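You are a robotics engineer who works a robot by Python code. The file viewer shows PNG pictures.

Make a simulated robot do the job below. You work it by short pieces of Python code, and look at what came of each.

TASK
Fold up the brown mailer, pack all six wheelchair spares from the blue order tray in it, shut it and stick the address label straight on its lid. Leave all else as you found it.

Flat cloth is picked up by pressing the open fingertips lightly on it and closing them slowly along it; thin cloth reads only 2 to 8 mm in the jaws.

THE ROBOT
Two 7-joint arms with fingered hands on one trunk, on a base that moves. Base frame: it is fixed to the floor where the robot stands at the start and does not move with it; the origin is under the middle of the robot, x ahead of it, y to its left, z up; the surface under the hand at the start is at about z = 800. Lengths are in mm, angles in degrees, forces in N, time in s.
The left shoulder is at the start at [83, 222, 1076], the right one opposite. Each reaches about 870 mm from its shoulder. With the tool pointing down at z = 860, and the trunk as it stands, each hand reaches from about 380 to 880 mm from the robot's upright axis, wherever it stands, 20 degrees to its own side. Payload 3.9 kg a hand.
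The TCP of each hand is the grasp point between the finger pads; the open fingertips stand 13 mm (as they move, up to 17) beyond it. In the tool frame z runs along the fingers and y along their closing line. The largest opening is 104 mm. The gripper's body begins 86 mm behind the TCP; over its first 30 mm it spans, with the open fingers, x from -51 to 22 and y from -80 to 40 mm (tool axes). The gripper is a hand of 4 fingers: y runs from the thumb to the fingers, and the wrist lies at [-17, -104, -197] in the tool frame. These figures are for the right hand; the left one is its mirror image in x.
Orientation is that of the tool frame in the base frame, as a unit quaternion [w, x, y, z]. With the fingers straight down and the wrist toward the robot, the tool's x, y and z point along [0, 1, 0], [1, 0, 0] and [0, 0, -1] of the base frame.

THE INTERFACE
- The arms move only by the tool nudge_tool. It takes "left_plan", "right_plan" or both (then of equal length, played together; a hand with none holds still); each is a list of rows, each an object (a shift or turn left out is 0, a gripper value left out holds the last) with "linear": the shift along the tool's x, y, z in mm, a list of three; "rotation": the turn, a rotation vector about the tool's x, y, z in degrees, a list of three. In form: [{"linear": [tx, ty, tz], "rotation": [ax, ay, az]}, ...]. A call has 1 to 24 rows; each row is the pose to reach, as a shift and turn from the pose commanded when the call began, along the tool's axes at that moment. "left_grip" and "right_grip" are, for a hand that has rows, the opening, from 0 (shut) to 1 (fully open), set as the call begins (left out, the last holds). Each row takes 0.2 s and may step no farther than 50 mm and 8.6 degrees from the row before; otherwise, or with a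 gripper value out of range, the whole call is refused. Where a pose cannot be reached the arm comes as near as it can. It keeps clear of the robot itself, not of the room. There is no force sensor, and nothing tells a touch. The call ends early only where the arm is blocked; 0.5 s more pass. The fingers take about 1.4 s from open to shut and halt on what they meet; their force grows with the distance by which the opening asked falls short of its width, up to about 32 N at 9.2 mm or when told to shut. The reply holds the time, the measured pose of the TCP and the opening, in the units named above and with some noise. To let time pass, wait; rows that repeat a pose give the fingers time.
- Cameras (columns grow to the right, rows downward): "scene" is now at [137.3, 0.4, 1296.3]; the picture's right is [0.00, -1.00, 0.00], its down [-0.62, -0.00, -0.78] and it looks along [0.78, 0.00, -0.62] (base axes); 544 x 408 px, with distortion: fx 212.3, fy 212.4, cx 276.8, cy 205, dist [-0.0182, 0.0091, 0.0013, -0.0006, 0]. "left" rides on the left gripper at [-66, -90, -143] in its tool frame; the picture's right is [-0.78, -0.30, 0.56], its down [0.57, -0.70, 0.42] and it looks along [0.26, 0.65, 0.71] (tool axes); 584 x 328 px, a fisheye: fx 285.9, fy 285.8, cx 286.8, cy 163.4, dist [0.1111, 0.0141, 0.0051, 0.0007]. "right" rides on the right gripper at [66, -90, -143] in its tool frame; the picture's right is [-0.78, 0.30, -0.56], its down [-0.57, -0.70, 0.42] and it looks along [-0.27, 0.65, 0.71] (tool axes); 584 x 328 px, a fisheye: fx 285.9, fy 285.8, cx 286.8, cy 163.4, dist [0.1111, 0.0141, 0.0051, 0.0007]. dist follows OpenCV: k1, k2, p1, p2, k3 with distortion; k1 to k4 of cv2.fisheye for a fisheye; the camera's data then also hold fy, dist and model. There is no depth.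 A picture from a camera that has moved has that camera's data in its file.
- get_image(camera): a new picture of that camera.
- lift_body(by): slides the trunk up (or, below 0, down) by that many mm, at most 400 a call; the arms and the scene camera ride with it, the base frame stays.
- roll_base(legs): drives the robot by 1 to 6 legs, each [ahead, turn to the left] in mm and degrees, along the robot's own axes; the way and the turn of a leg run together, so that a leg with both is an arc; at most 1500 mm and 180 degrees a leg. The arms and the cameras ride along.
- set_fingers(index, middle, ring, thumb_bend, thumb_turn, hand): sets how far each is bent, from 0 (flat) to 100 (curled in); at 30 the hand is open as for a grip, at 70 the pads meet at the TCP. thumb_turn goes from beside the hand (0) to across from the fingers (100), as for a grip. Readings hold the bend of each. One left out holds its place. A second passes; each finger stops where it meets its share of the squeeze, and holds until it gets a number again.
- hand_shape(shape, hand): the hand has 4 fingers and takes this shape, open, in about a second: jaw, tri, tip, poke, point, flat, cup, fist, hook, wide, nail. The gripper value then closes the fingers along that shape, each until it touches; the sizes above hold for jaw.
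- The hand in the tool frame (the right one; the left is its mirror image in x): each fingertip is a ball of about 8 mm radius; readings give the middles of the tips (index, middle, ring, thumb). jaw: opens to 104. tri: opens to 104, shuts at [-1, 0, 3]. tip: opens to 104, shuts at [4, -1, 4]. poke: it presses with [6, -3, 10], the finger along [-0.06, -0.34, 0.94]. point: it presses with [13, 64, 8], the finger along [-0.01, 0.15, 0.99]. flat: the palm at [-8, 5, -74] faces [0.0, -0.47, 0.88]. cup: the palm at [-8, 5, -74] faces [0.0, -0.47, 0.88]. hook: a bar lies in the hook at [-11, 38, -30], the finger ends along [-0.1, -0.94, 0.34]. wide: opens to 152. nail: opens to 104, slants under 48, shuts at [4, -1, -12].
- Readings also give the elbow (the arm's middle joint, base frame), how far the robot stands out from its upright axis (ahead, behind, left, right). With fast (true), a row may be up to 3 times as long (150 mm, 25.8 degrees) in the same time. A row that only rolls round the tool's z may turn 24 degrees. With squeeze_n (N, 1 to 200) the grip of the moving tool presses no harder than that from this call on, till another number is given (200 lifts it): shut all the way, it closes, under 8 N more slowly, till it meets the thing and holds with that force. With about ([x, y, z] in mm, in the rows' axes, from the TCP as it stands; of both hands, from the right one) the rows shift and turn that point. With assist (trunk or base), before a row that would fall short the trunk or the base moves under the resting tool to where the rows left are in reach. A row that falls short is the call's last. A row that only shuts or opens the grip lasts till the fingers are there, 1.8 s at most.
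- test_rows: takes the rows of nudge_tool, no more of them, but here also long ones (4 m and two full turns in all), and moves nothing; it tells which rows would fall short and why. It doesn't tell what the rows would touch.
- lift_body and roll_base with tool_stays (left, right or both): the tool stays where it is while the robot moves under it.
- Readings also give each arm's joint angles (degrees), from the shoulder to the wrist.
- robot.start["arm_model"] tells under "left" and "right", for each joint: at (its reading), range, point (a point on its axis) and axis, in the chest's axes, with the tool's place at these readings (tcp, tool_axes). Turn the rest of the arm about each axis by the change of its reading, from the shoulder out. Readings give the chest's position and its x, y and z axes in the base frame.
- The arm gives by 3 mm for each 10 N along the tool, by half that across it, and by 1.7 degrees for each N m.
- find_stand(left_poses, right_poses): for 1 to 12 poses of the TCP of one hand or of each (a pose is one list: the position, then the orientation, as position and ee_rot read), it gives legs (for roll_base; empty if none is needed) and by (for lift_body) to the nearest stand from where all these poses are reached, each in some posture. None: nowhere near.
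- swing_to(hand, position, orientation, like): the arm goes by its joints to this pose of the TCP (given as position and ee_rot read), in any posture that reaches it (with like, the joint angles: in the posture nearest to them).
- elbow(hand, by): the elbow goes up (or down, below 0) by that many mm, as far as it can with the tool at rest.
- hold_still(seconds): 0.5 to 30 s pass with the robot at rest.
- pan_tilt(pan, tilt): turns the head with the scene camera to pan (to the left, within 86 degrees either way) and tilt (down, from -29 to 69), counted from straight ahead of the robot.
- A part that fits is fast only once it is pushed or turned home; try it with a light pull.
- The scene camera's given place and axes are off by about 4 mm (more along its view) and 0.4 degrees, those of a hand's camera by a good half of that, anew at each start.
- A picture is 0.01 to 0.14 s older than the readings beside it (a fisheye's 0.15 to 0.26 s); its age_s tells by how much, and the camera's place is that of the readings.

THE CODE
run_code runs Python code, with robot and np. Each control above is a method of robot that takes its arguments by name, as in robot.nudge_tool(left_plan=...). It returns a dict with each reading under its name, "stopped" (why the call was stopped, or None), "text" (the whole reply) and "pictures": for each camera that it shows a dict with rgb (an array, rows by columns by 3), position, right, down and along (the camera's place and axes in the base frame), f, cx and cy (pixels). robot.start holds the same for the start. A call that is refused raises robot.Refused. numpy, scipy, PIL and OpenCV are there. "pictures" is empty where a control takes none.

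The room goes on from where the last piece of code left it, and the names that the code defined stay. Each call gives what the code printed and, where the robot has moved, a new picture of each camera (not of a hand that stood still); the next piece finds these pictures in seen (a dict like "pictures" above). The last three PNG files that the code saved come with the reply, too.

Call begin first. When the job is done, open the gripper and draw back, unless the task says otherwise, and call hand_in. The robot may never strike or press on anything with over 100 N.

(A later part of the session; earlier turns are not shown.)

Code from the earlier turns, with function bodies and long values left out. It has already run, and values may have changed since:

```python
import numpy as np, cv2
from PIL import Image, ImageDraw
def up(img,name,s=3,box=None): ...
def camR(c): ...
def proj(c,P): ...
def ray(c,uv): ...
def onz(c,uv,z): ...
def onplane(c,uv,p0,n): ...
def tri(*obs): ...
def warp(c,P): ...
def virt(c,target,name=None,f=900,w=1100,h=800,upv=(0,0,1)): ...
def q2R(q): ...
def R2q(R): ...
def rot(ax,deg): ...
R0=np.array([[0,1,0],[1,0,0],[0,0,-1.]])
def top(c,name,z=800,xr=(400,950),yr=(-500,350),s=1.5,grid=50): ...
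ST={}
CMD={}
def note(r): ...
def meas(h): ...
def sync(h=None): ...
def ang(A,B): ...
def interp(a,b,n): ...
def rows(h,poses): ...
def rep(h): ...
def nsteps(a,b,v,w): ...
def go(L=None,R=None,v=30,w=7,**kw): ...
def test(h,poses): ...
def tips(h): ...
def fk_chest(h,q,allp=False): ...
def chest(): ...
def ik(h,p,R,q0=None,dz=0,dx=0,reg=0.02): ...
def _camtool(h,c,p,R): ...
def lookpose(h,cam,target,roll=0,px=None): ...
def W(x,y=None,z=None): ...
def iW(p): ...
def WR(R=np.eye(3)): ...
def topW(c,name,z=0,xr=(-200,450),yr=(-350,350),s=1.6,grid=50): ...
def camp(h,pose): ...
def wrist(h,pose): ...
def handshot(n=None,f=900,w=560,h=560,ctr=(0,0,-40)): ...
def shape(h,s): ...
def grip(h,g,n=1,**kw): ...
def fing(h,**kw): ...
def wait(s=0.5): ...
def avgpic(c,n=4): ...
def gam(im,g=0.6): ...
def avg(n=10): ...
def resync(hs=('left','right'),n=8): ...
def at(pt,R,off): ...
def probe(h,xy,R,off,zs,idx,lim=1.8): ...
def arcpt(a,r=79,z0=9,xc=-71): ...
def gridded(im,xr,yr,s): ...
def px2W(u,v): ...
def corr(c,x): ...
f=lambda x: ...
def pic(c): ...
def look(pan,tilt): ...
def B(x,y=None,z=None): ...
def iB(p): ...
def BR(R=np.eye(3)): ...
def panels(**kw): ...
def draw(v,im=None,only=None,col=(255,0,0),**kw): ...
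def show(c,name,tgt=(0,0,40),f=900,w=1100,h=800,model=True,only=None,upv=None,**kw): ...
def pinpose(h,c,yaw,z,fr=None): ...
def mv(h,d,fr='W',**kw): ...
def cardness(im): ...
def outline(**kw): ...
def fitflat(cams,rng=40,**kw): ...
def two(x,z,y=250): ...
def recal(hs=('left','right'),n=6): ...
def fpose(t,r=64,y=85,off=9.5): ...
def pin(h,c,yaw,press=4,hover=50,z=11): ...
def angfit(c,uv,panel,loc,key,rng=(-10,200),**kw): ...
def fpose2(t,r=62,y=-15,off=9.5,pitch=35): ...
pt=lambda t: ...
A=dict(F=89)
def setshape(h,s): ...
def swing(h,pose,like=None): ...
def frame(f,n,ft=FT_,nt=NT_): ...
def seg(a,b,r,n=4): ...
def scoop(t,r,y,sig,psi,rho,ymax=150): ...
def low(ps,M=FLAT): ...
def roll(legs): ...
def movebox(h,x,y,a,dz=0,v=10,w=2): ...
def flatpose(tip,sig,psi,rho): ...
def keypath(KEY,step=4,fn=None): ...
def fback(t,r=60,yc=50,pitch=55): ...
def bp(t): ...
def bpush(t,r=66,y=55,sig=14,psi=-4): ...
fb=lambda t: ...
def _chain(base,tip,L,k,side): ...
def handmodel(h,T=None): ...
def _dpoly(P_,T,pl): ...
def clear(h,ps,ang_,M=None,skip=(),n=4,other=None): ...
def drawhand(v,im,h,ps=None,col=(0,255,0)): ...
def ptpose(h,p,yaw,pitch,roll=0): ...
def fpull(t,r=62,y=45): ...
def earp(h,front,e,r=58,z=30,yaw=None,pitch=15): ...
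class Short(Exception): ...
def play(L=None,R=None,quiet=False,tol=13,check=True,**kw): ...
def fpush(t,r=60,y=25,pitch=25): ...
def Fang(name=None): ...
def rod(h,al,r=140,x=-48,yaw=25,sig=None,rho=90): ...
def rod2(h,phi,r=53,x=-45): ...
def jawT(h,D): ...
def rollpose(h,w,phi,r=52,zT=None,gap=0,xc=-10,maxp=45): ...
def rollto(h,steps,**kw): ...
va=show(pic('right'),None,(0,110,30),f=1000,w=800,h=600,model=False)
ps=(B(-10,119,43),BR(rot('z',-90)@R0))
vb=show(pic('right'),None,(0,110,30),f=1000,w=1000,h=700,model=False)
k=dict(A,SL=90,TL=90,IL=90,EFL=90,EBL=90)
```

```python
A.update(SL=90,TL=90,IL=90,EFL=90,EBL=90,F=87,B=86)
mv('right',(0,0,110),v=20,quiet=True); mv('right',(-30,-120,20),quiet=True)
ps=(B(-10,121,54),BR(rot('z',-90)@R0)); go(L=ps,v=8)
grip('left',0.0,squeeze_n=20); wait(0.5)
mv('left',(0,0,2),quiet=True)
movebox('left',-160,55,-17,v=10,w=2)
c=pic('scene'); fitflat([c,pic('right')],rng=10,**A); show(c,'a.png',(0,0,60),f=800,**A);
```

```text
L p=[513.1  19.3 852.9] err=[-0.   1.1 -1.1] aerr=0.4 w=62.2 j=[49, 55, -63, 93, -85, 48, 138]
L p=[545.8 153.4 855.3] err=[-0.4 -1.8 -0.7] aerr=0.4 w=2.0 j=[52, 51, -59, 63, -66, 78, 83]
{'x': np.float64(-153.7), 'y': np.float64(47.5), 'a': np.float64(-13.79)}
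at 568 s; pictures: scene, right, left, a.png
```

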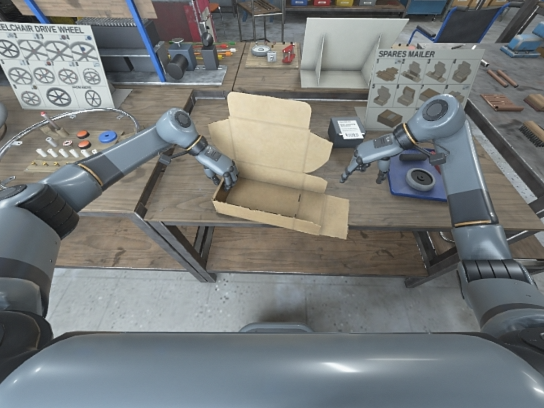

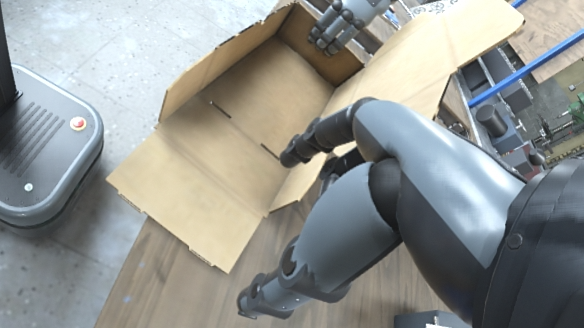

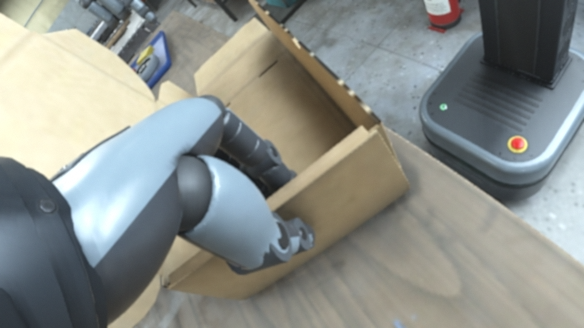

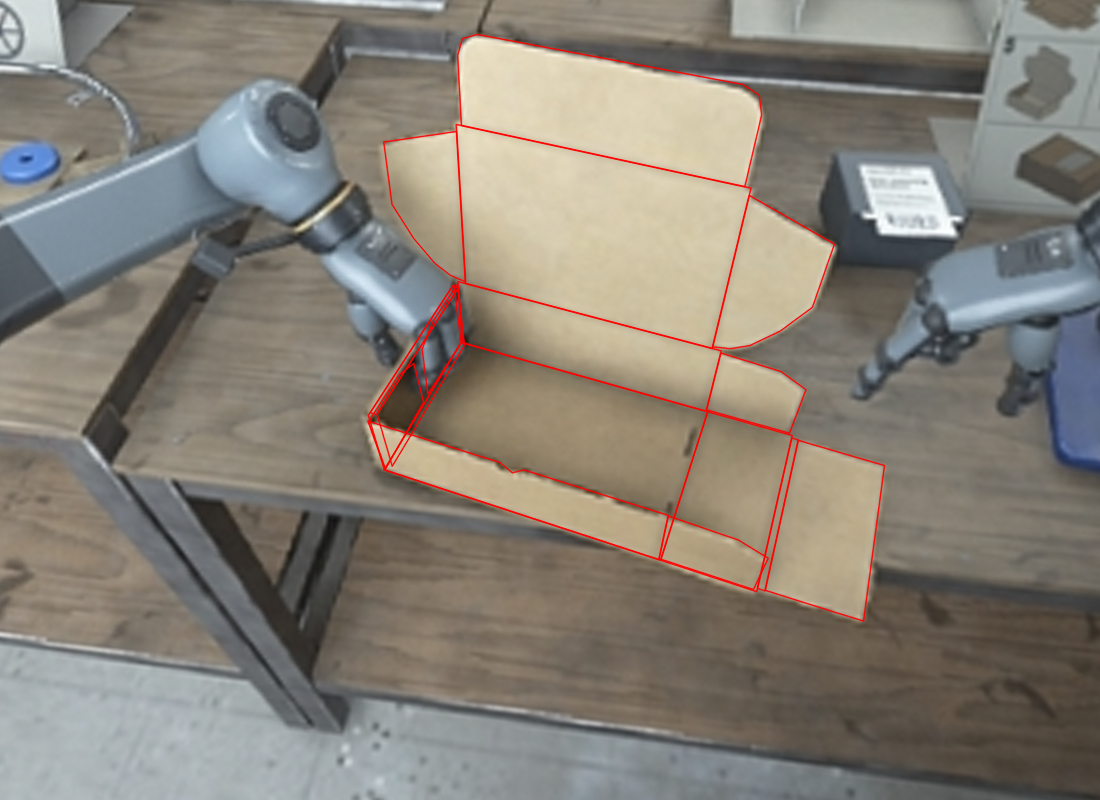

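```python
grip('left',0.45); mv('left',(0,0,70),v=15,quiet=True)
setshape('left','tip'); grip('left',0.72); wait(0.5)
setshape('right','point'); recal()
c=pic('scene'); fitflat([c,pic('right'),pic('left')],rng=0,**A)
pp=pinpose('left',(5,36),-70,11); print('pin',clear('left',pp,A,skip=[('base','*'),('table','*')]),ik('left',*pp))
for front in (1,0):
  q=None
  for e in (-14,0,45,90,122):
    ps=earp('right',front,e,z=28); k=dict(A); k['EFR' if front else 'EBR']=max(e,0)
    if not front: k['EFR']=85
    q,er=ik('right',*ps,q)
    print(front,e,clear('right',ps,k,skip=[('*','idxT')],other=pp,n=3),q,round(er),iW(wrist('right',ps)))
```

```text
left tip [32.0, 93.0, 95.0, 30.0, 98.0] [[-11.4, 56.7, 3.9], [10.7, -3.7, -45.0], [29.9, -7.4, -54.3], [-0.2, -60.3, 0.8]]
right point [30.0, 100.0, 100.0, 99.0, 86.0] [[12.9, 62.1, 0.5], [-11.7, -7.3, -56.3], [-29.9, -10.5, -60.8], [19.1, 30.1, -25.3]]
recal left [-0.1 -0.2 -0.1] [0.9 0.5 0.6] 0.31
recal right [-1.1 -1.8  0.3] [0.5 0.7 0.3] 0.46
{'x': np.float64(-155.7), 'y': np.float64(46.8), 'a': np.float64(-13.57)}
pin [(23, 'IL', 'thP'), (26, 'B', 'ringP'), (26, 'LID', 'palm'), (27, 'TL', 'thP')] (array([ 48.7,  46.8, -61.3,  71.8, -74.7,  54.5, 112.5]), 0.008500835087014451)
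1 -14 [(13, 'EFR', 'idxM'), (42, 'SR', 'idxM'), (47, 'IR', 'ringP')] [ -42.1    8.8   -0.3  131.4 -132.2   51.4  130.1] 0 [-466.8 -237.7  175.8]
1 0 [(-1, 'EFR', 'idxM'), (37, 'SR', 'idxM'), (40, 'IR', 'ringP')] [ -39.2    9.     1.2  129.9 -131.8   52.8  130.7] 0 [-454.4 -245.   175.8]
1 45 [(0, 'EFR', 'idxM'), (32, 'SR', 'thT'), (32, 'TR', 'thT')] [ -19.    16.9    5.   114.2 -118.5   65.5  120.8] 0 [-360.9 -289.   175.8]
1 90 [(0, 'EFR', 'idxM'), (32, 'SR', 'thT'), (35, 'IR', 'midM')] [  -1.6   19.3    1.6   97.9 -112.6   75.4  110.5] 0 [-269.3 -284.3  175.8]
1 122 [(1, 'EFR', 'idxM'), (32, 'SR', 'thT'), (34, 'base', 'thT')] [  -0.3   17.2   -1.4   98.3 -115.9   73.7  113.3] 0 [-265.2 -252.1  175.8]
0 -14 [(12, 'EBR', 'idxP'), (36, 'table', 'thT'), (38, 'IR', 'thT')] [  28.5   25.9    2.9   53.6 -104.4   83.8   88.9] 0 [-113.6 -365.   175.8]
0 0 [(-1, 'EBR', 'idxM'), (33, 'IR', 'thT'), (34, 'TR', 'thT')] [  25.3   26.2    3.2   58.3 -104.1   84.2   90.3] 0 [-127.9 -365.8  175.8]
0 45 [(0, 'EBR', 'idxM'), (32, 'IR', 'thT'), (32, 'TR', 'thT')] [  16.7   25.3    2.7   71.5 -104.3   83.6   95.4] 0 [-168.3 -345.9  175.8]
0 90 [(0, 'EBR', 'idxM'), (24, 'EFR', 'idxM'), (27, 'WR', 'palm')] [  14.1   22.5   -0.    77.9 -106.7   81.1  100. ] 0 [-182.7 -303.2  175.8]
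0 122 [(1, 'EBR', 'idxM'), (4, 'WR', 'palm'), (20, 'B', 'ringP')] [  16.6   20.1   -2.2   76.5 -108.8   79.1  101.8] 0 [-171.7 -272.7  175.8]
at 582 s; pictures: scene, right, left
```

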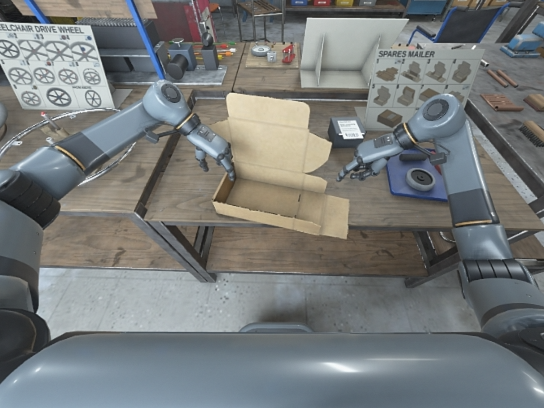

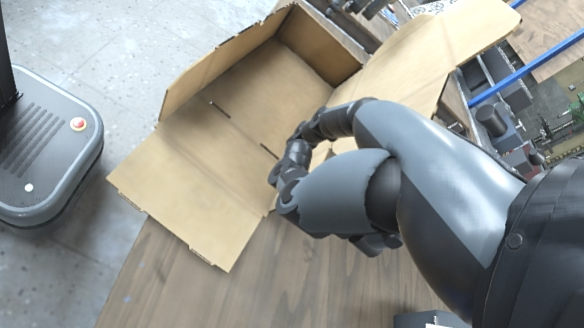

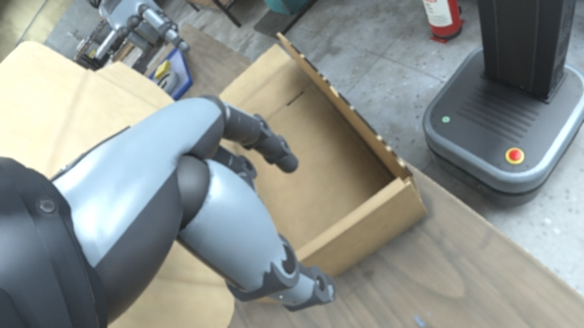

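```python
pin('left',(5,36),-70,8,hover=100)
a=earp('right',0,-16,z=28)
path=[ptpose('right',(115,-232,70),90,15),ptpose('right',(115,-228,35),90,15),a]
for ps in path: print(clear('right',ps,A,n=2))
go(R=path,v=20)
play(R=[earp('right',0,e,z=28) for e in np.linspace(-10,123,24)]); wait(0.5)
play(R=[earp('right',0,e,z=28) for e in np.linspace(117,55,12)]); wait(0.5)
A.update(EBR=84)
show(pic('left'),'a.png',(0,-125,40),f=800,only=['B','base','EBR','EFR','F'],**A);
```

```text
L p=[565.   62.7 814.9] err=[ 1.3 -1.1  8.3] aerr=0.3 w=73.8 j=[49, 47, -62, 71, -74, 54, 112]
[15.9 -8.1 11.7 -3.8 80.  12. ]
[(33, 'EBR', 'idxT'), (61, 'WR', 'idxP')]
[(27, 'table', 'idxT'), (29, 'EBR', 'idxM')]
[(13, 'EBR', 'thT'), (20, 'table', 'idxT')]
R p=[ 669.9 -213.6  811.9] err=[-1.3 -0.2 -0.5] aerr=0.1 w=96.0 j=[29, 26, 2, 52, -104, 83, 88]
R p=[ 591.7 -136.3  814.3] err=[-1.2 -0.4  1.9] aerr=0.2 w=0.0 j=[17, 21, -3, 76, -108, 78, 102]
R p=[ 603.6 -201.3  811.9] err=[-0.7 -0.8  0.5] aerr=0.2 w=95.9 j=[16, 25, 2, 73, -104, 82, 96]
at 599 s; pictures: scene, right, left, a.png
```

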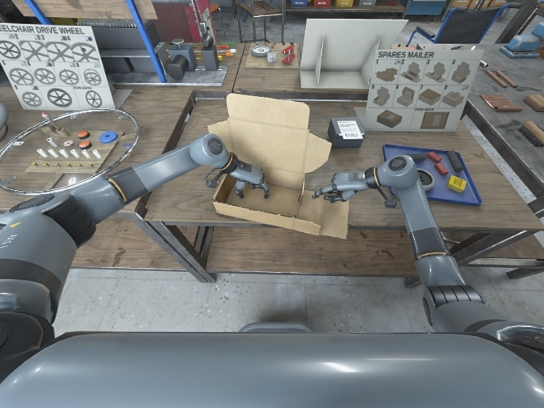

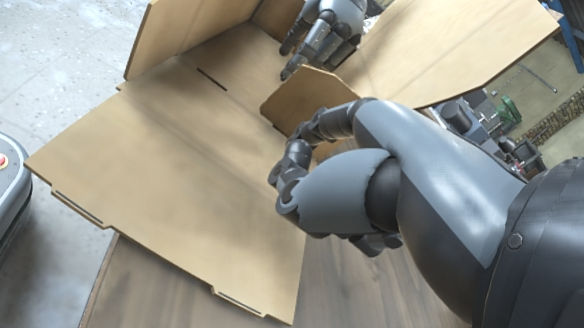

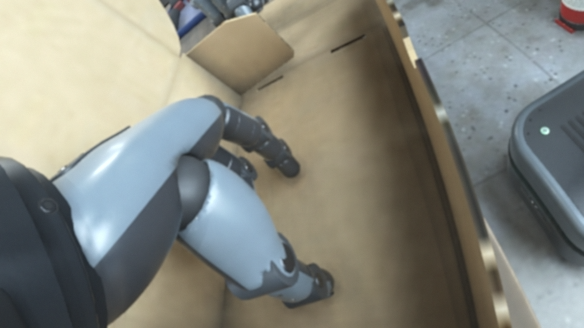

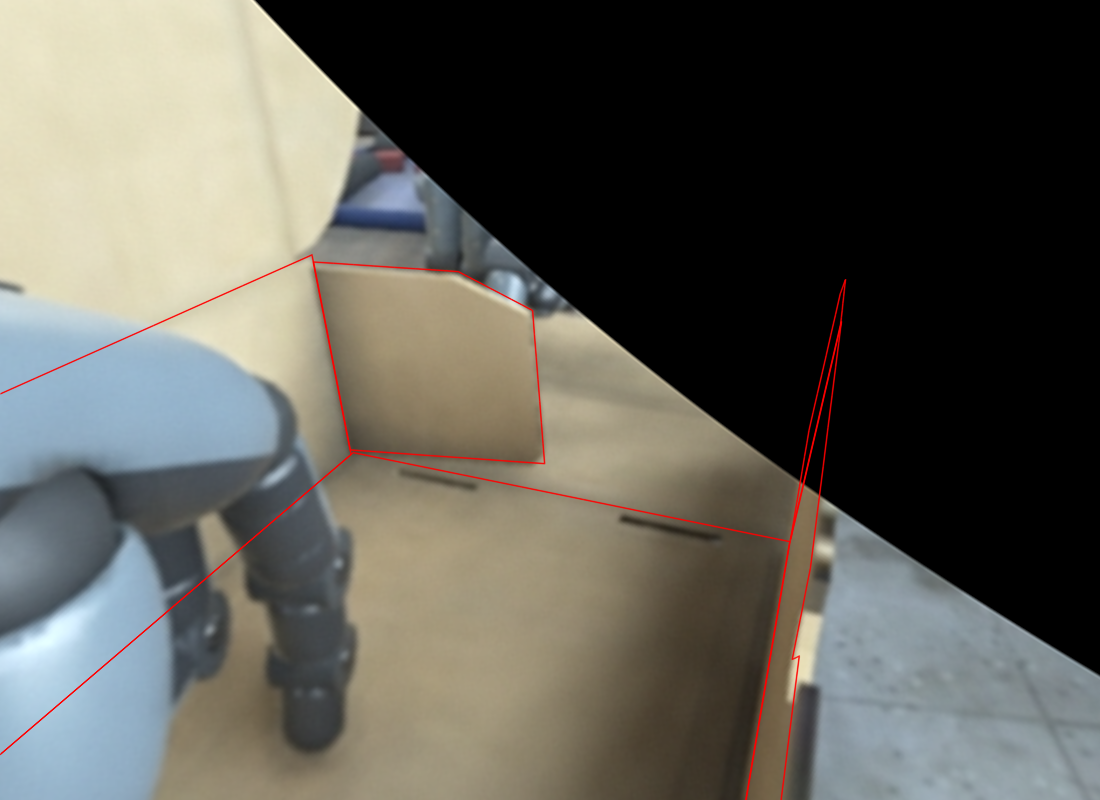

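```python
a=earp('right',1,-16,z=28)
path=[ptpose('right',(0,-232,36),85,15),ptpose('right',(-118,-232,36),60,15),a]
for ps in path: print(clear('right',ps,A,n=2))
go(R=path,v=20)
play(R=[earp('right',1,e,z=28) for e in np.linspace(-10,123,24)]); wait(0.5)
play(R=[earp('right',1,e,z=28) for e in np.linspace(117,55,12)]); wait(0.5)
A.update(EFR=84)
show(pic('left'),'a.png',(0,-125,40),f=800,only=['B','base','EBR','EFR','F'],**A)
go(R=[ptpose('right',(-50,-225,55),65,15),ptpose('right',(-120,-270,70),50,25)],v=20)
fing('right',index=0); wait(1); print(ST['right_bend'],ST['right_fingertips'])
c=pic('scene'); fitflat([c],rng=0,**A)
q=None
for al in (-7,0,50,100):
    ps=rod('right',al,r=135,x=-52); q,e=ik('right',*ps,q); w=min(max(al*0.9,0),90)
    print(al,q,round(e),iW(wrist('right',ps)),clear('right',ps,dict(A,SR=w,TR=w*.14,IR=w*.14),other=CMD['left'],n=3))
```

```text
[(24, 'IR', 'idxT'), (28, 'table', 'idxT')]
[(34, 'EFR', 'idxM'), (43, 'IR', 'idxT')]
[(15, 'EFR', 'idxM'), (28, 'SR', 'idxT')]
R p=[ 408.  -201.2  812.8] err=[ 1.5 -0.7  1.1] aerr=0.1 w=95.9 j=[-41, 12, -1, 132, -132, 50, 133]
R p=[ 521.5 -136.3  812.6] err=[-1.5 -0.2  0.9] aerr=0.3 w=0.1 j=[1, 22, -5, 98, -112, 70, 115]
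R p=[ 493.9 -198.8  812.6] err=[-0.5  0.8  0.9] aerr=0.2 w=0.1 j=[-14, 23, 2, 110, -114, 64, 121]
R p=[ 400.  -292.7  844.7] err=[-0.3 -0.2  1.3] aerr=0.1 w=0.1 j=[-48, 13, 14, 127, -96, 54, 103]
[0.0, 100.0, 100.0, 99.0, 86.0] [[15.8, 94.8, -23.9], [-11.7, -7.3, -56.3], [-29.9, -10.5, -60.8], [19.1, 30.1, -25.3]]
{'x': np.float64(-155.3), 'y': np.float64(47.5), 'a': np.float64(-13.7)}
-7 [-37.9 -14.5   5.8  86.  -65.   58.8 130.3] 0 [-521.3 -262.4  -56.7] [(16, 'table', 'idxT'), (17, 'IR', 'idxT'), (45, 'TR', 'idxT')]
0 [-39.9 -14.4   4.8  89.9 -66.1  58.  132.8] 0 [-521.8 -264.6  -40.3] [(1, 'IR', 'idxT'), (17, 'table', 'idxT'), (42, 'TR', 'idxT')]
50 [-54.7 -13.4  -8.4 119.8 -88.4  44.1 160.7] 0 [-514.1 -225.6  105.1] [(1, 'IR', 'idxT'), (41, 'TR', 'idxT'), (47, 'SR', 'idxT')]
100 [ -58.6  -19.2  -26.6  122.5 -108.4   33.6  167.6] 0 [-488.3 -120.6  150.5] [(1, 'IR', 'idxT'), (42, 'TR', 'idxT'), (44, 'F', 'ringP')]
at 616 s; pictures: scene, right, a.png
```

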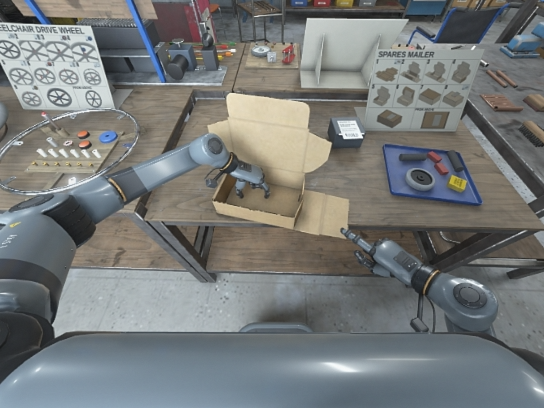

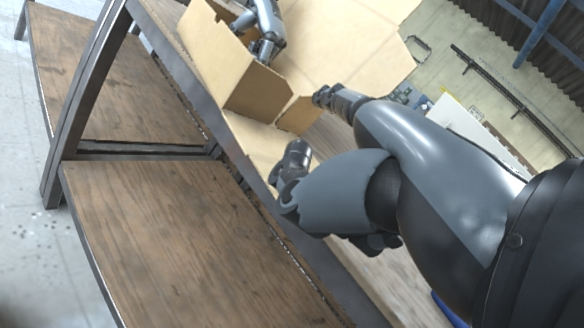

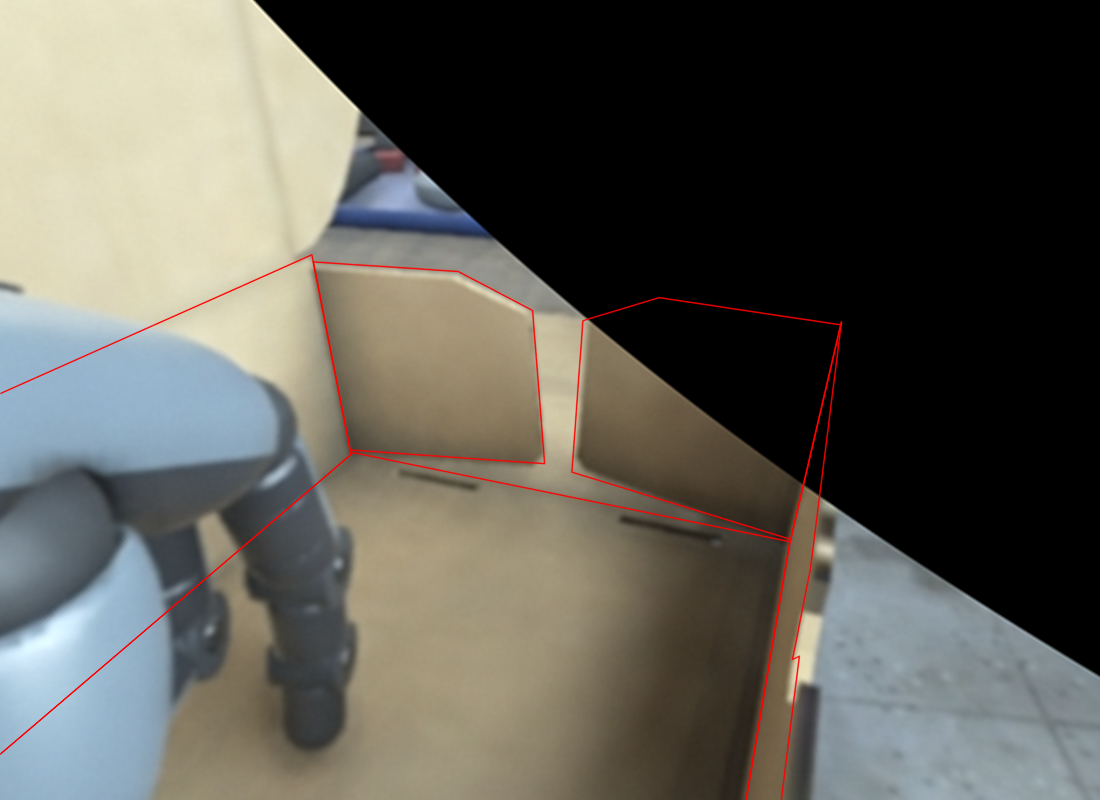

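```python
r=note(robot.elbow(hand='right',by=70)); print(rep('right'),iW(ST['right_elbow']))
a=rod('right',-7,r=135,x=-115)
go(R=[(a[0]+[0,0,70],a[1]),a],v=20); print(iW(ST['right_elbow'])); go(R=rod('right',-7,r=135,x=-52),v=10)
play(R=[rod('right',al,r=135,x=np.interp(al,[0,25],[-52,-46])) for al in np.linspace(-4,60,20)])
play(R=[rod('right',al,r=135,x=-46) for al in np.linspace(63,100,12)])
k=dict(A,SR=90,TR=13,IR=13,EFR=90,EBR=90); va=show(pic('scene'),None,(0,-120,60),f=1100,w=800,**k)
play(R=[rod2('right',ph) for ph in np.linspace(26,85,14)]); wait(0.5)
k=dict(A,SR=90,TR=42,IR=42,EFR=90,EBR=90); vb=show(pic('scene'),None,(0,-120,60),f=1100,w=800,**k)
Image.fromarray(np.hstack([va['im'],vb['im']])).save('a.png')
play(R=[rod2('right',ph) for ph in np.linspace(80,26,8)]+[rod('right',al,r=135,x=-46) for al in np.linspace(96,55,12)]); wait(0.5)
A.update(SR=68,TR=23,IR=23); vb=show(pic('scene'),'b.png',(0,-120,60),f=1300,**A);
```

```text
R p=[ 400.  -292.9  844.2] err=[-0.3 -0.4  0.8] aerr=0.4 w=50.7 j=[-53, 40, 5, 127, -78, 31, 101] [-835.2 -385.3  257.6]
R p=[ 345.3 -185.6  761.4] err=[-0.8 -0.6  1.1] aerr=0.3 w=50.7 j=[-47, 12, -22, 94, -23, 44, 104]
[-833.  -251.7  182.8]
R p=[ 411.2 -188.5  761.2] err=[ 2.1 -2.3  0.9] aerr=0.3 w=50.7 j=[-38, 14, -21, 92, -21, 39, 108]
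R p=[ 415.2 -131.4  911.2] err=[ 0.7 -1.   1.7] aerr=0.3 w=55.8 j=[-44, 26, -31, 130, -28, 1, 121]
R p=[412.6 -34.8 932.7] err=[-0.3 -1.   2.1] aerr=0.3 w=51.5 j=[-38, 13, -44, 127, -39, -10, 119]
R p=[412.1 -16.7 877.2] err=[ 0.1 -0.9  0.1] aerr=0.7 w=52.2 j=[-19, 25, -53, 128, -31, -42, 108]
R p=[ 415.6 -140.7  901.3] err=[ 0.4 -0.2 -0.3] aerr=0.2 w=51.0 j=[-45, 26, -29, 128, -28, 4, 121]
at 639 s; pictures: scene, right, a.png, b.png
```

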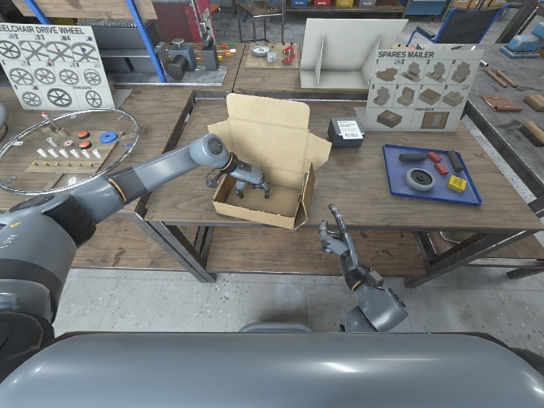

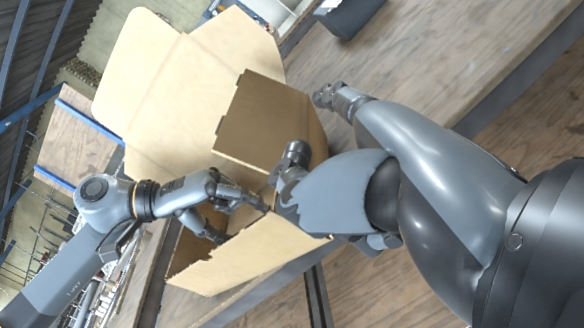

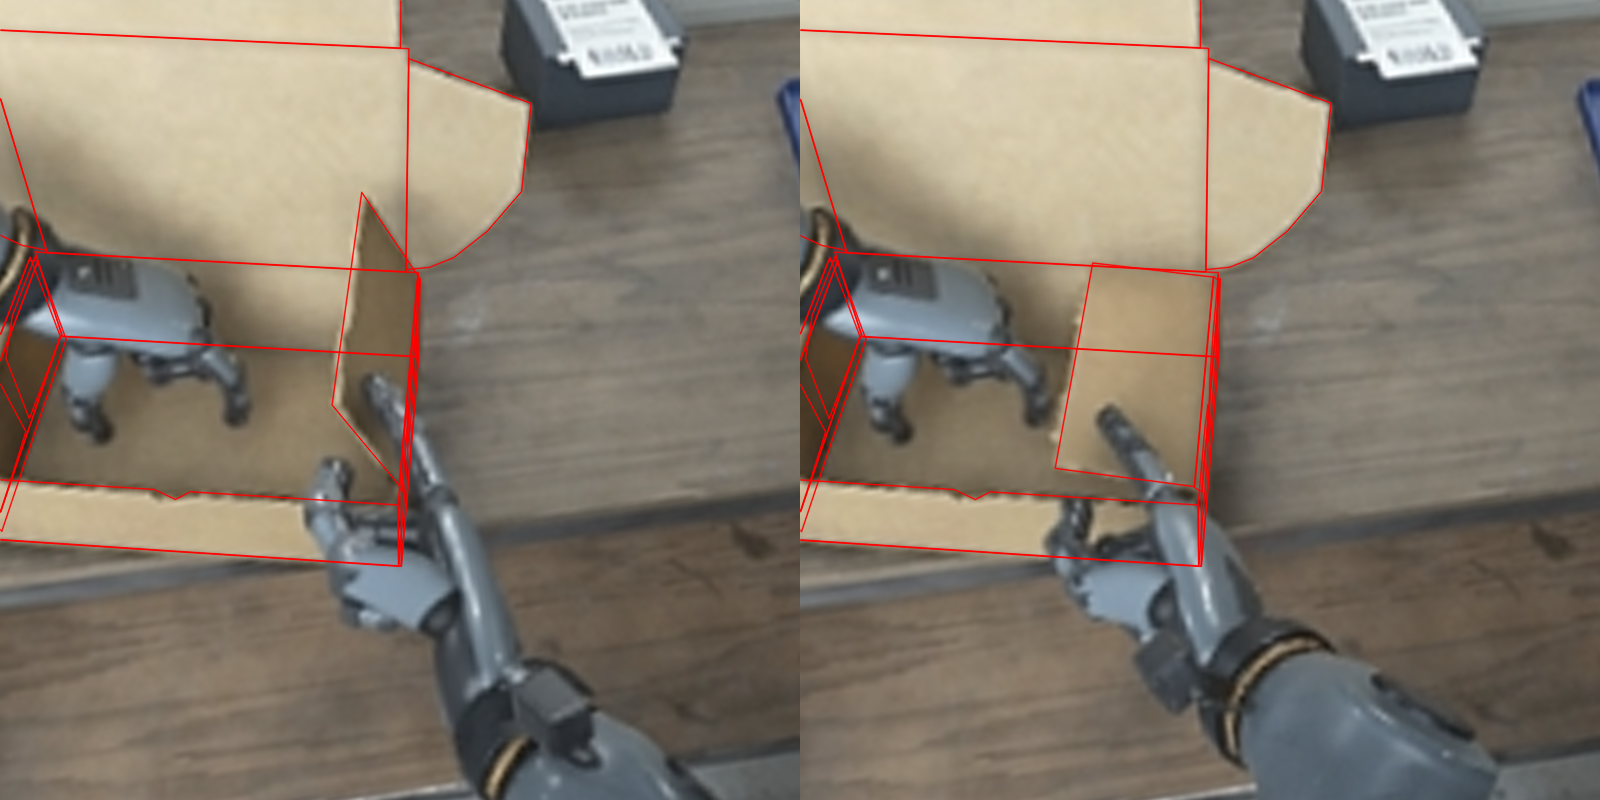

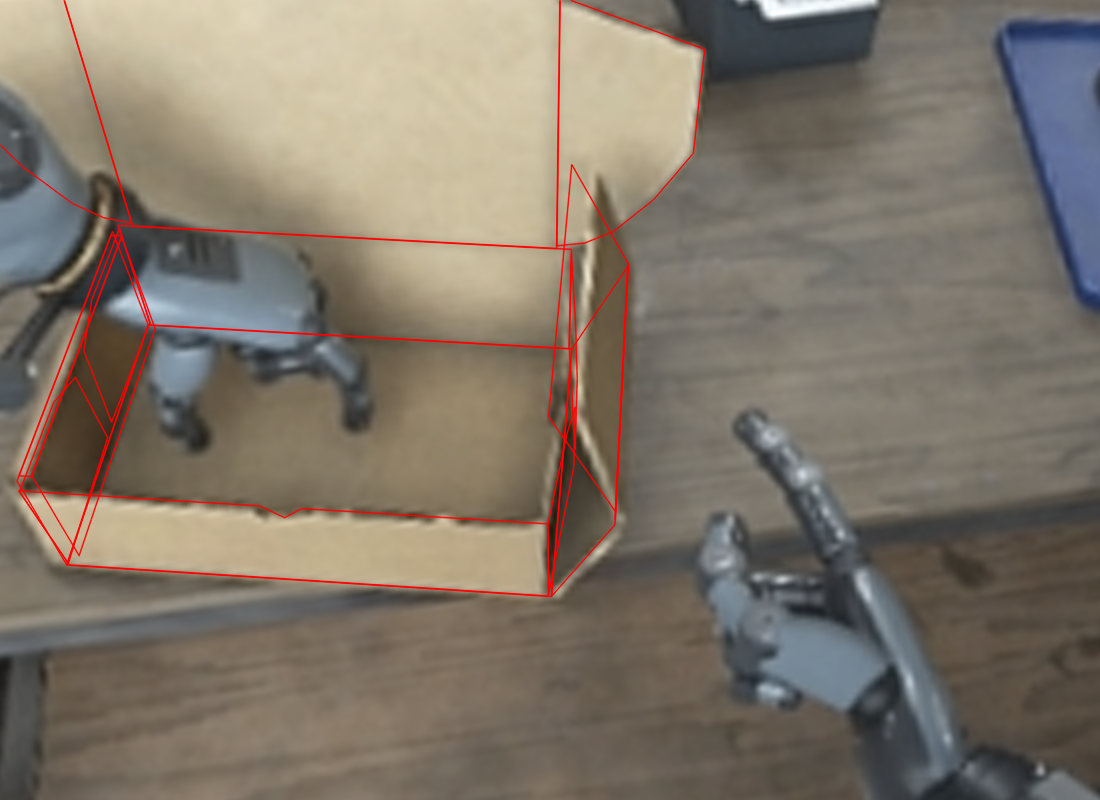

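```python
import inspect
c=pic('scene'); show(c,'a.png',(0,0,40),f=900,**A); up(c,'b.png',2)
print(iB(CMD['right'][0]), iB(tips('right')), iB(tips('left')))
```

```text
[-134.6 -170.6  101.6] [[ -43.4 -213.5  107.2]
 [-153.8 -225.3   95.9]
 [-160.4 -230.3   78.8]
 [-107.  -200.7  118.6]] [[15.3 -8.6 11.6]
 [20.1 41.7 63.4]
 [36.5 51.3 72.4]
 [-3.8 74.7 12.2]]
at 639 s; pictures: a.png, b.png
```

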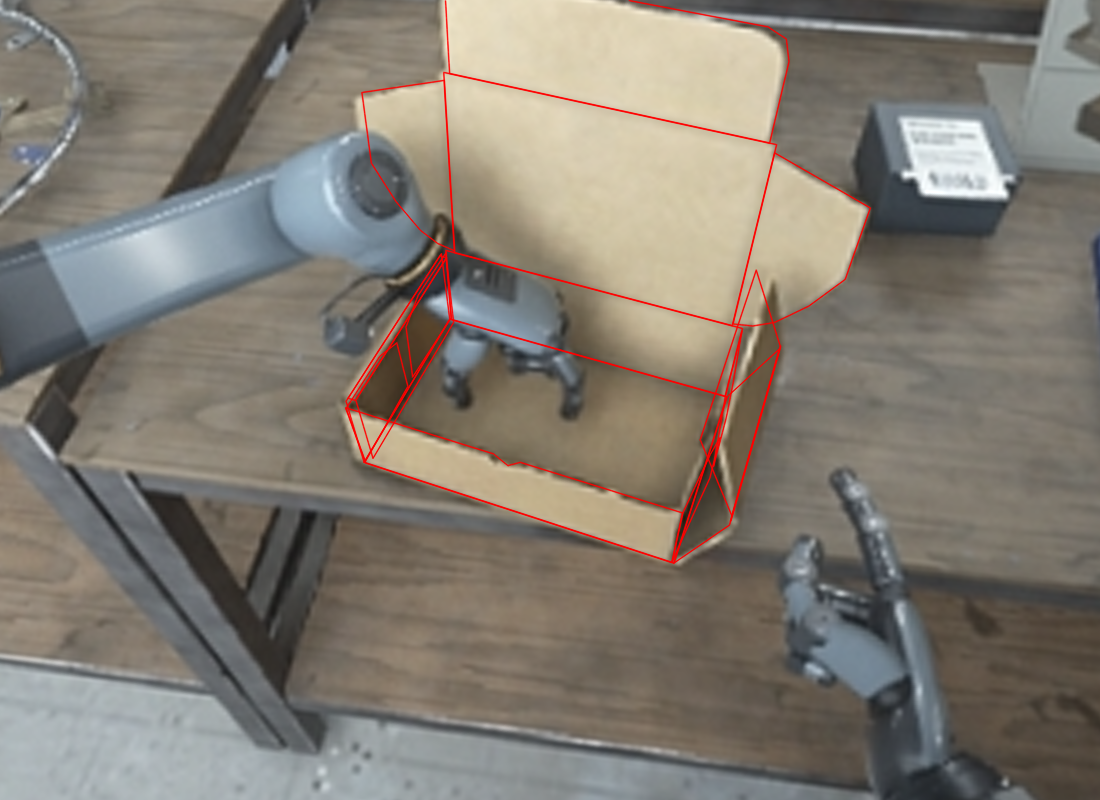

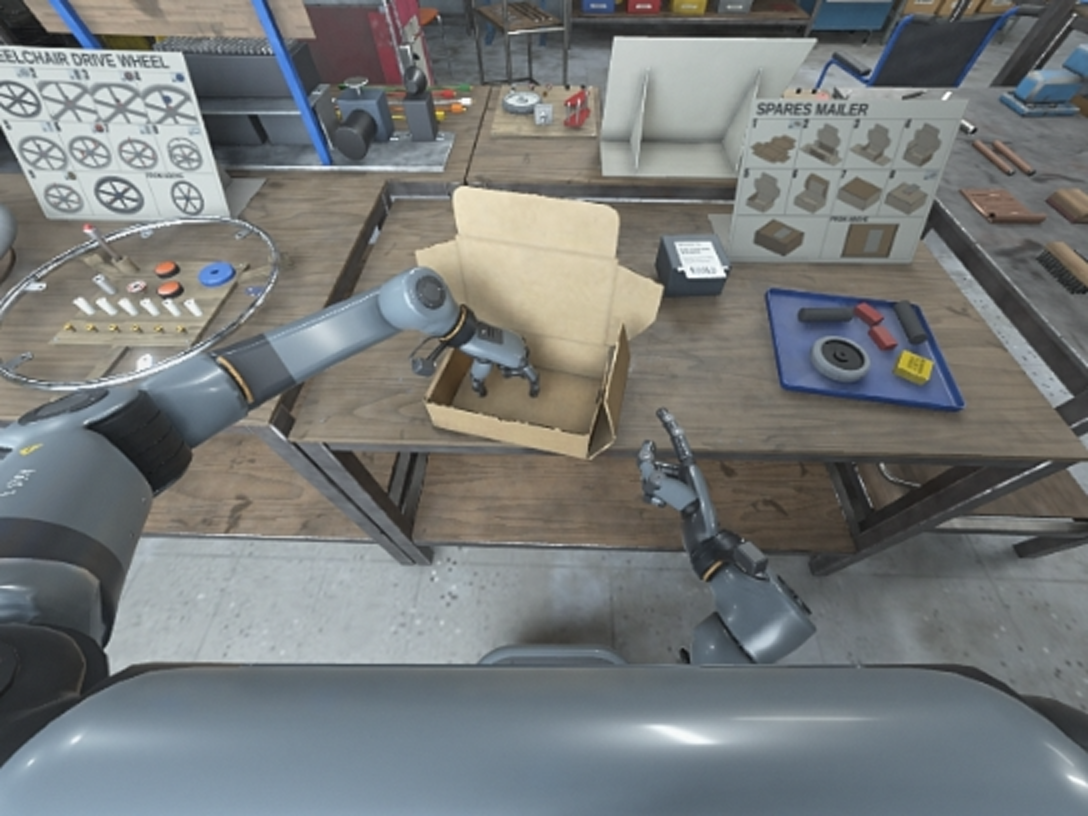

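```python
A.update(SR=67,TR=18,IR=18)
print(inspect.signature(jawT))
q=None
for w_,ph,gap in [(67,36,40),(67,36,5),(78,58,0),(88,80,0),(88,100,0),(88,130,0),(89,165,0)]:
    ps,D=rollpose('right',w_,ph,gap=gap)
    AA=dict(A); AA.update(SR=w_,TR=ph/2,IR=ph/2)
    q,e=ik('right',*ps,q0=q)
    print(w_,ph,gap,iB(ps[0]),round(D),'wrist',iW(wrist('right',ps)),q.round(),round(e,1),clear('right',ps,AA,M=handmodel('right',jawT('right',D)),other=CMD['left']))
mid=(W(-330,-260,200),WR(rot('z',32)@rot('y',-40)@R0))
print(ik('right',*mid))
```

```text
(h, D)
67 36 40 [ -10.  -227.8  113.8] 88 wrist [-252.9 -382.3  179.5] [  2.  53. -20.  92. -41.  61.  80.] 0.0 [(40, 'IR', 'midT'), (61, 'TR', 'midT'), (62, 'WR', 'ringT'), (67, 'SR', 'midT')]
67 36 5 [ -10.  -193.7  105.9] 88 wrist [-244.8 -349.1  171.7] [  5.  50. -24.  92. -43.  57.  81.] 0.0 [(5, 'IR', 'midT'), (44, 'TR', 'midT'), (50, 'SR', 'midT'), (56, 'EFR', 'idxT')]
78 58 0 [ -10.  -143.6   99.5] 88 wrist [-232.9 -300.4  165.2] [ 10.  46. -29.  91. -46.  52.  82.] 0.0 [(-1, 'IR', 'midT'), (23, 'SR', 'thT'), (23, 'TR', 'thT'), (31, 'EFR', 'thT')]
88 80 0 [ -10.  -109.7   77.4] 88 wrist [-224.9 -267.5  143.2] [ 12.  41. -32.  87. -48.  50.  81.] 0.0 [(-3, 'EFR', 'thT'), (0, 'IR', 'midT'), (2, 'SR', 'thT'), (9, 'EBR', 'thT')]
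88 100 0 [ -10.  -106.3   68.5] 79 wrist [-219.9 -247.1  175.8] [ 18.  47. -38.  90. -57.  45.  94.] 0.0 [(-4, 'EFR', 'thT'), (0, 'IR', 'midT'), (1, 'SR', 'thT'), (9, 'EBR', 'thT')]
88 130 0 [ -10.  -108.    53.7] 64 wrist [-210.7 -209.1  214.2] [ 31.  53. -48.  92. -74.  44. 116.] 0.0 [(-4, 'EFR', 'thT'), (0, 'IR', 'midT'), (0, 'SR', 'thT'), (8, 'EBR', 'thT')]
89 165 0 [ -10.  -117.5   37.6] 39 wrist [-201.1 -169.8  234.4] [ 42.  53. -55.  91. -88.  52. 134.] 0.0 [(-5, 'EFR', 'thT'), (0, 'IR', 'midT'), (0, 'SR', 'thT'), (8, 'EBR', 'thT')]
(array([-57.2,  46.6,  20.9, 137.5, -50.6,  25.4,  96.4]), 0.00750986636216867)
at 639 s; pictures: none, as the robot has not moved
```

```python
go(R=(CMD['right'][0]+BR()@[-10,-90,60],CMD['right'][1]))
setshape('right','jaw'); grip('right',(88-16)/104)
ps,D=rollpose('right',67,36,gap=40)
tgt=(ps[0]+[0,0,30],ps[1])
AA=dict(A)
for p_ in interp(CMD['right'],tgt,6): print(iB(p_[0]),clear('right',p_,AA,other=CMD['left'],n=3))
print(test('right',tgt)[:300])
```

```text
R p=[ 401.8 -230.7  964.5] err=[-1.7 -0.4  2.9] aerr=0.4 w=51.0 j=[-59, 38, -12, 140, -26, 12, 134]
right jaw [30.0, 30.0, 30.0, 36.0, 97.0] [[11.6, 58.6, 3.8], [-10.8, 59.9, 4.3], [-35.9, 60.3, 1.0], [-0.2, -60.4, 0.7]]
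[-122.2 -255.2  158.6] [(103, 'IR', 'midT'), (108, 'TR', 'ringT'), (111, 'SR', 'ringT')]
[ -99.8 -249.7  155.6] [(92, 'IR', 'idxT'), (103, 'TR', 'ringT'), (107, 'SR', 'ringT')]
[ -77.3 -244.2  152.7] [(80, 'IR', 'idxT'), (100, 'TR', 'ringT'), (103, 'SR', 'thT')]
[ -54.9 -238.7  149.7] [(68, 'IR', 'idxT'), (95, 'TR', 'thT'), (95, 'WR', 'ringM')]
[ -32.4 -233.3  146.7] [(57, 'IR', 'idxT'), (78, 'WR', 'ringM'), (94, 'TR', 'ringT')]
[ -10.  -227.8  143.8] [(46, 'IR', 'midT'), (64, 'WR', 'ringT'), (88, 'TR', 'idxT')]
every row is in reach
right fingertips at the last pose, as now bent (base frame): [[528.0, -167.0, 972.0], [550.0, -166.0, 972.0], [572.0, -169.0, 975.0], [538.0, -229.0, 911.0]]
at 644 s; pictures: scene, right
```

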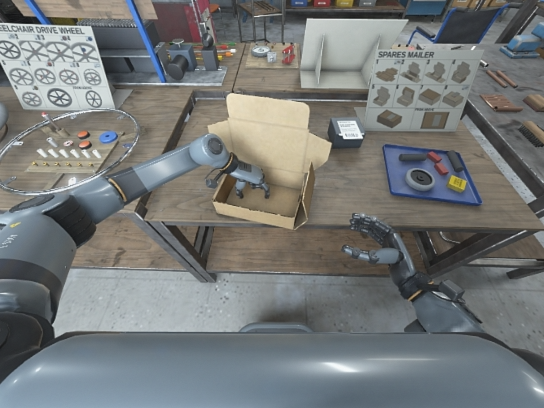

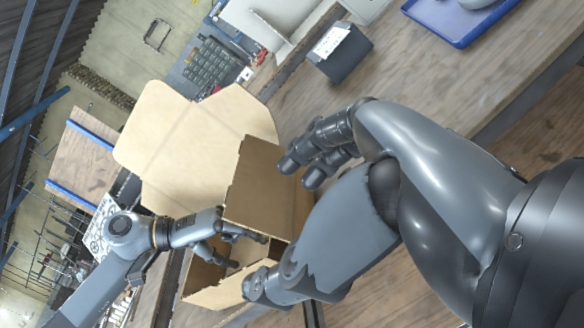

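```python
go(R=[tgt,ps]); recal(('right',))
go(R=ps); wait(0.5)
c=pic('scene'); show(c,'a.png',(0,-100,60),f=1300,**A)
c2=pic('right'); show(c2,'b.png',(0,-130,70),f=600,**A)
```

```text
R p=[ 536.6 -201.1  913.2] err=[-2.1 -1.  -0.6] aerr=0.1 w=71.9 j=[2, 50, -18, 91, -44, 63, 82]
recal right [-1.2 -0.3 -0.6] [0.3 0.7 0.6] 0.12
R p=[ 539.7 -200.1  914.5] err=[ 1.  -0.   0.7] aerr=0.1 w=71.9 j=[2, 50, -17, 91, -45, 63, 82]
at 652 s; pictures: scene, right, a.png, b.png
```

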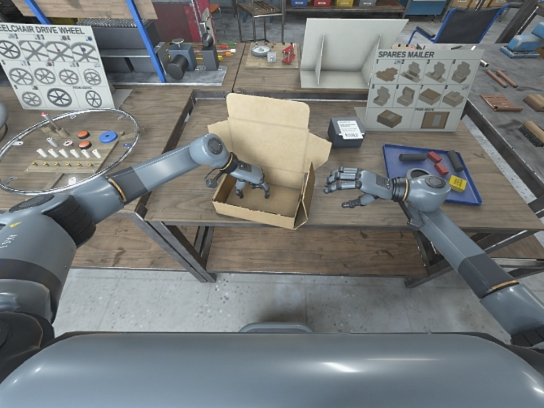

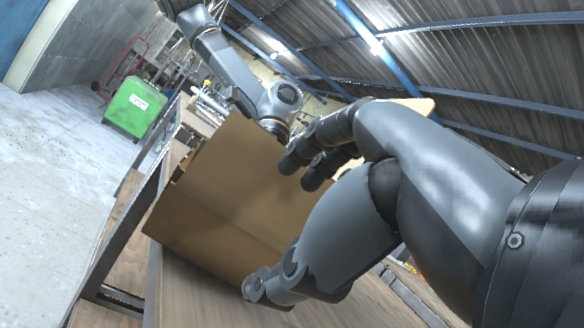

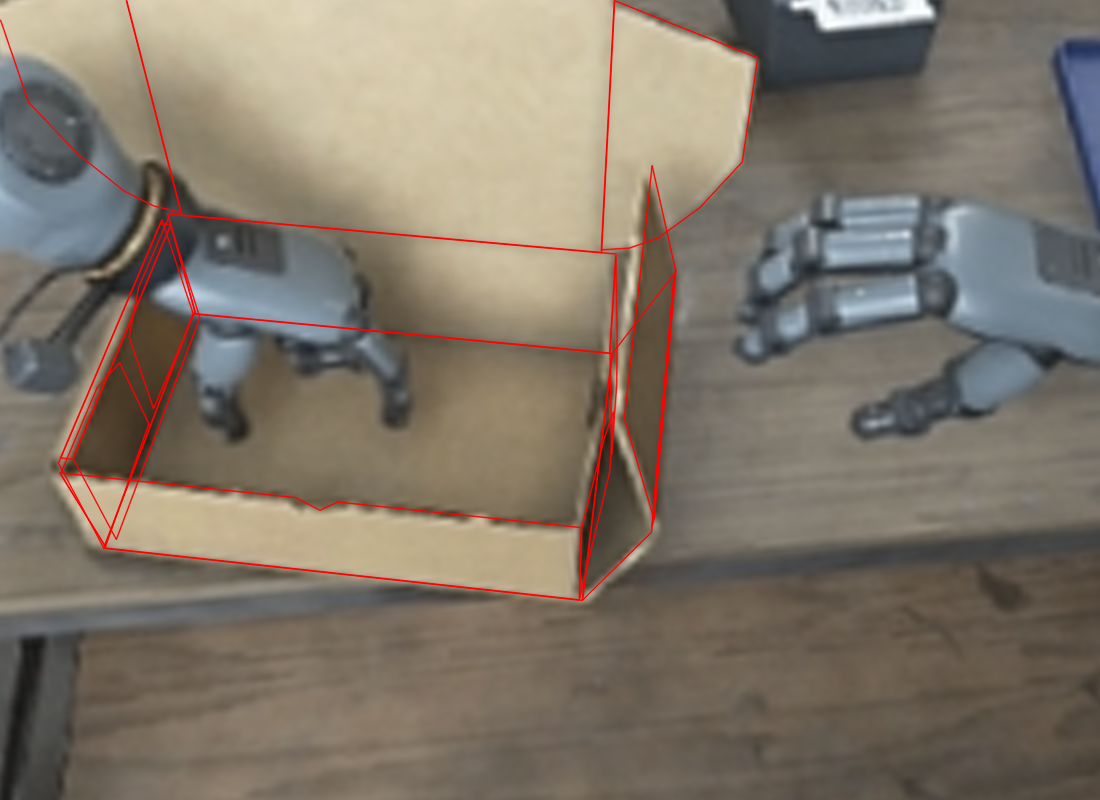

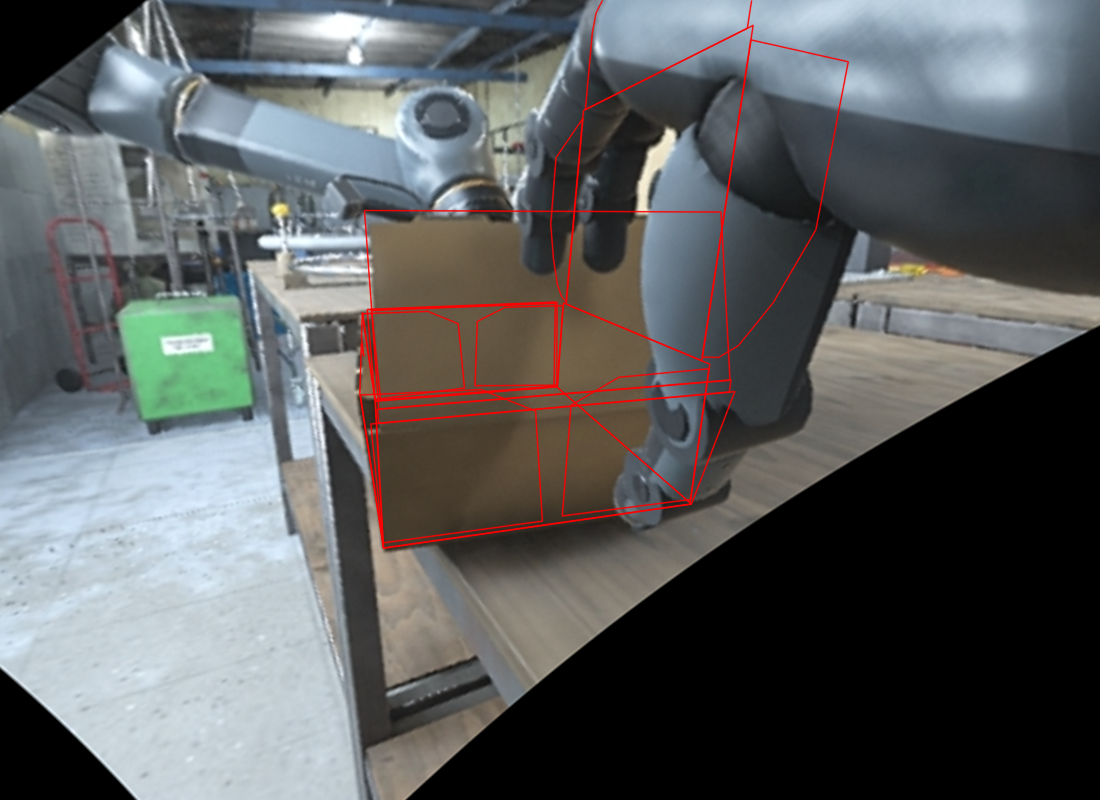

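```python
go(R=rollpose('right',67,36,gap=5)[0],v=12,quiet=True)
P_=[rollpose('right',w_,ph)[0] for w_,ph in zip(np.linspace(68,88,12),np.linspace(36,80,12))]
play(R=P_)
rollto('right',[(88,90),(88,100)])
wait(0.5)
A.update(SR=88,TR=50,IR=50)
c=pic('scene'); show(c,'a.png',(0,-100,60),f=1300,**A)
c2=pic('right'); show(c2,'b.png',(0,-110,60),f=600,**A)
c3=pic('left'); show(c3,'c.png',(0,-110,50),f=700,**A)
```

```text
R p=[542.1 -82.4 878.4] err=[ 1.1 -0.4  1. ] aerr=0.3 w=71.8 j=[12, 38, -30, 86, -52, 52, 82]
88 90 D 83 w 65.7 err [1.1 0.2 1.4] [ -72.7   97.9 -136.6   46.1]
88 100 D 79 w 63.5 err [0.7 0.4 1.3] [ -71.5   88.  -138.2   44.7]
at 658 s; pictures: scene, right, a.png, b.png, c.png
```

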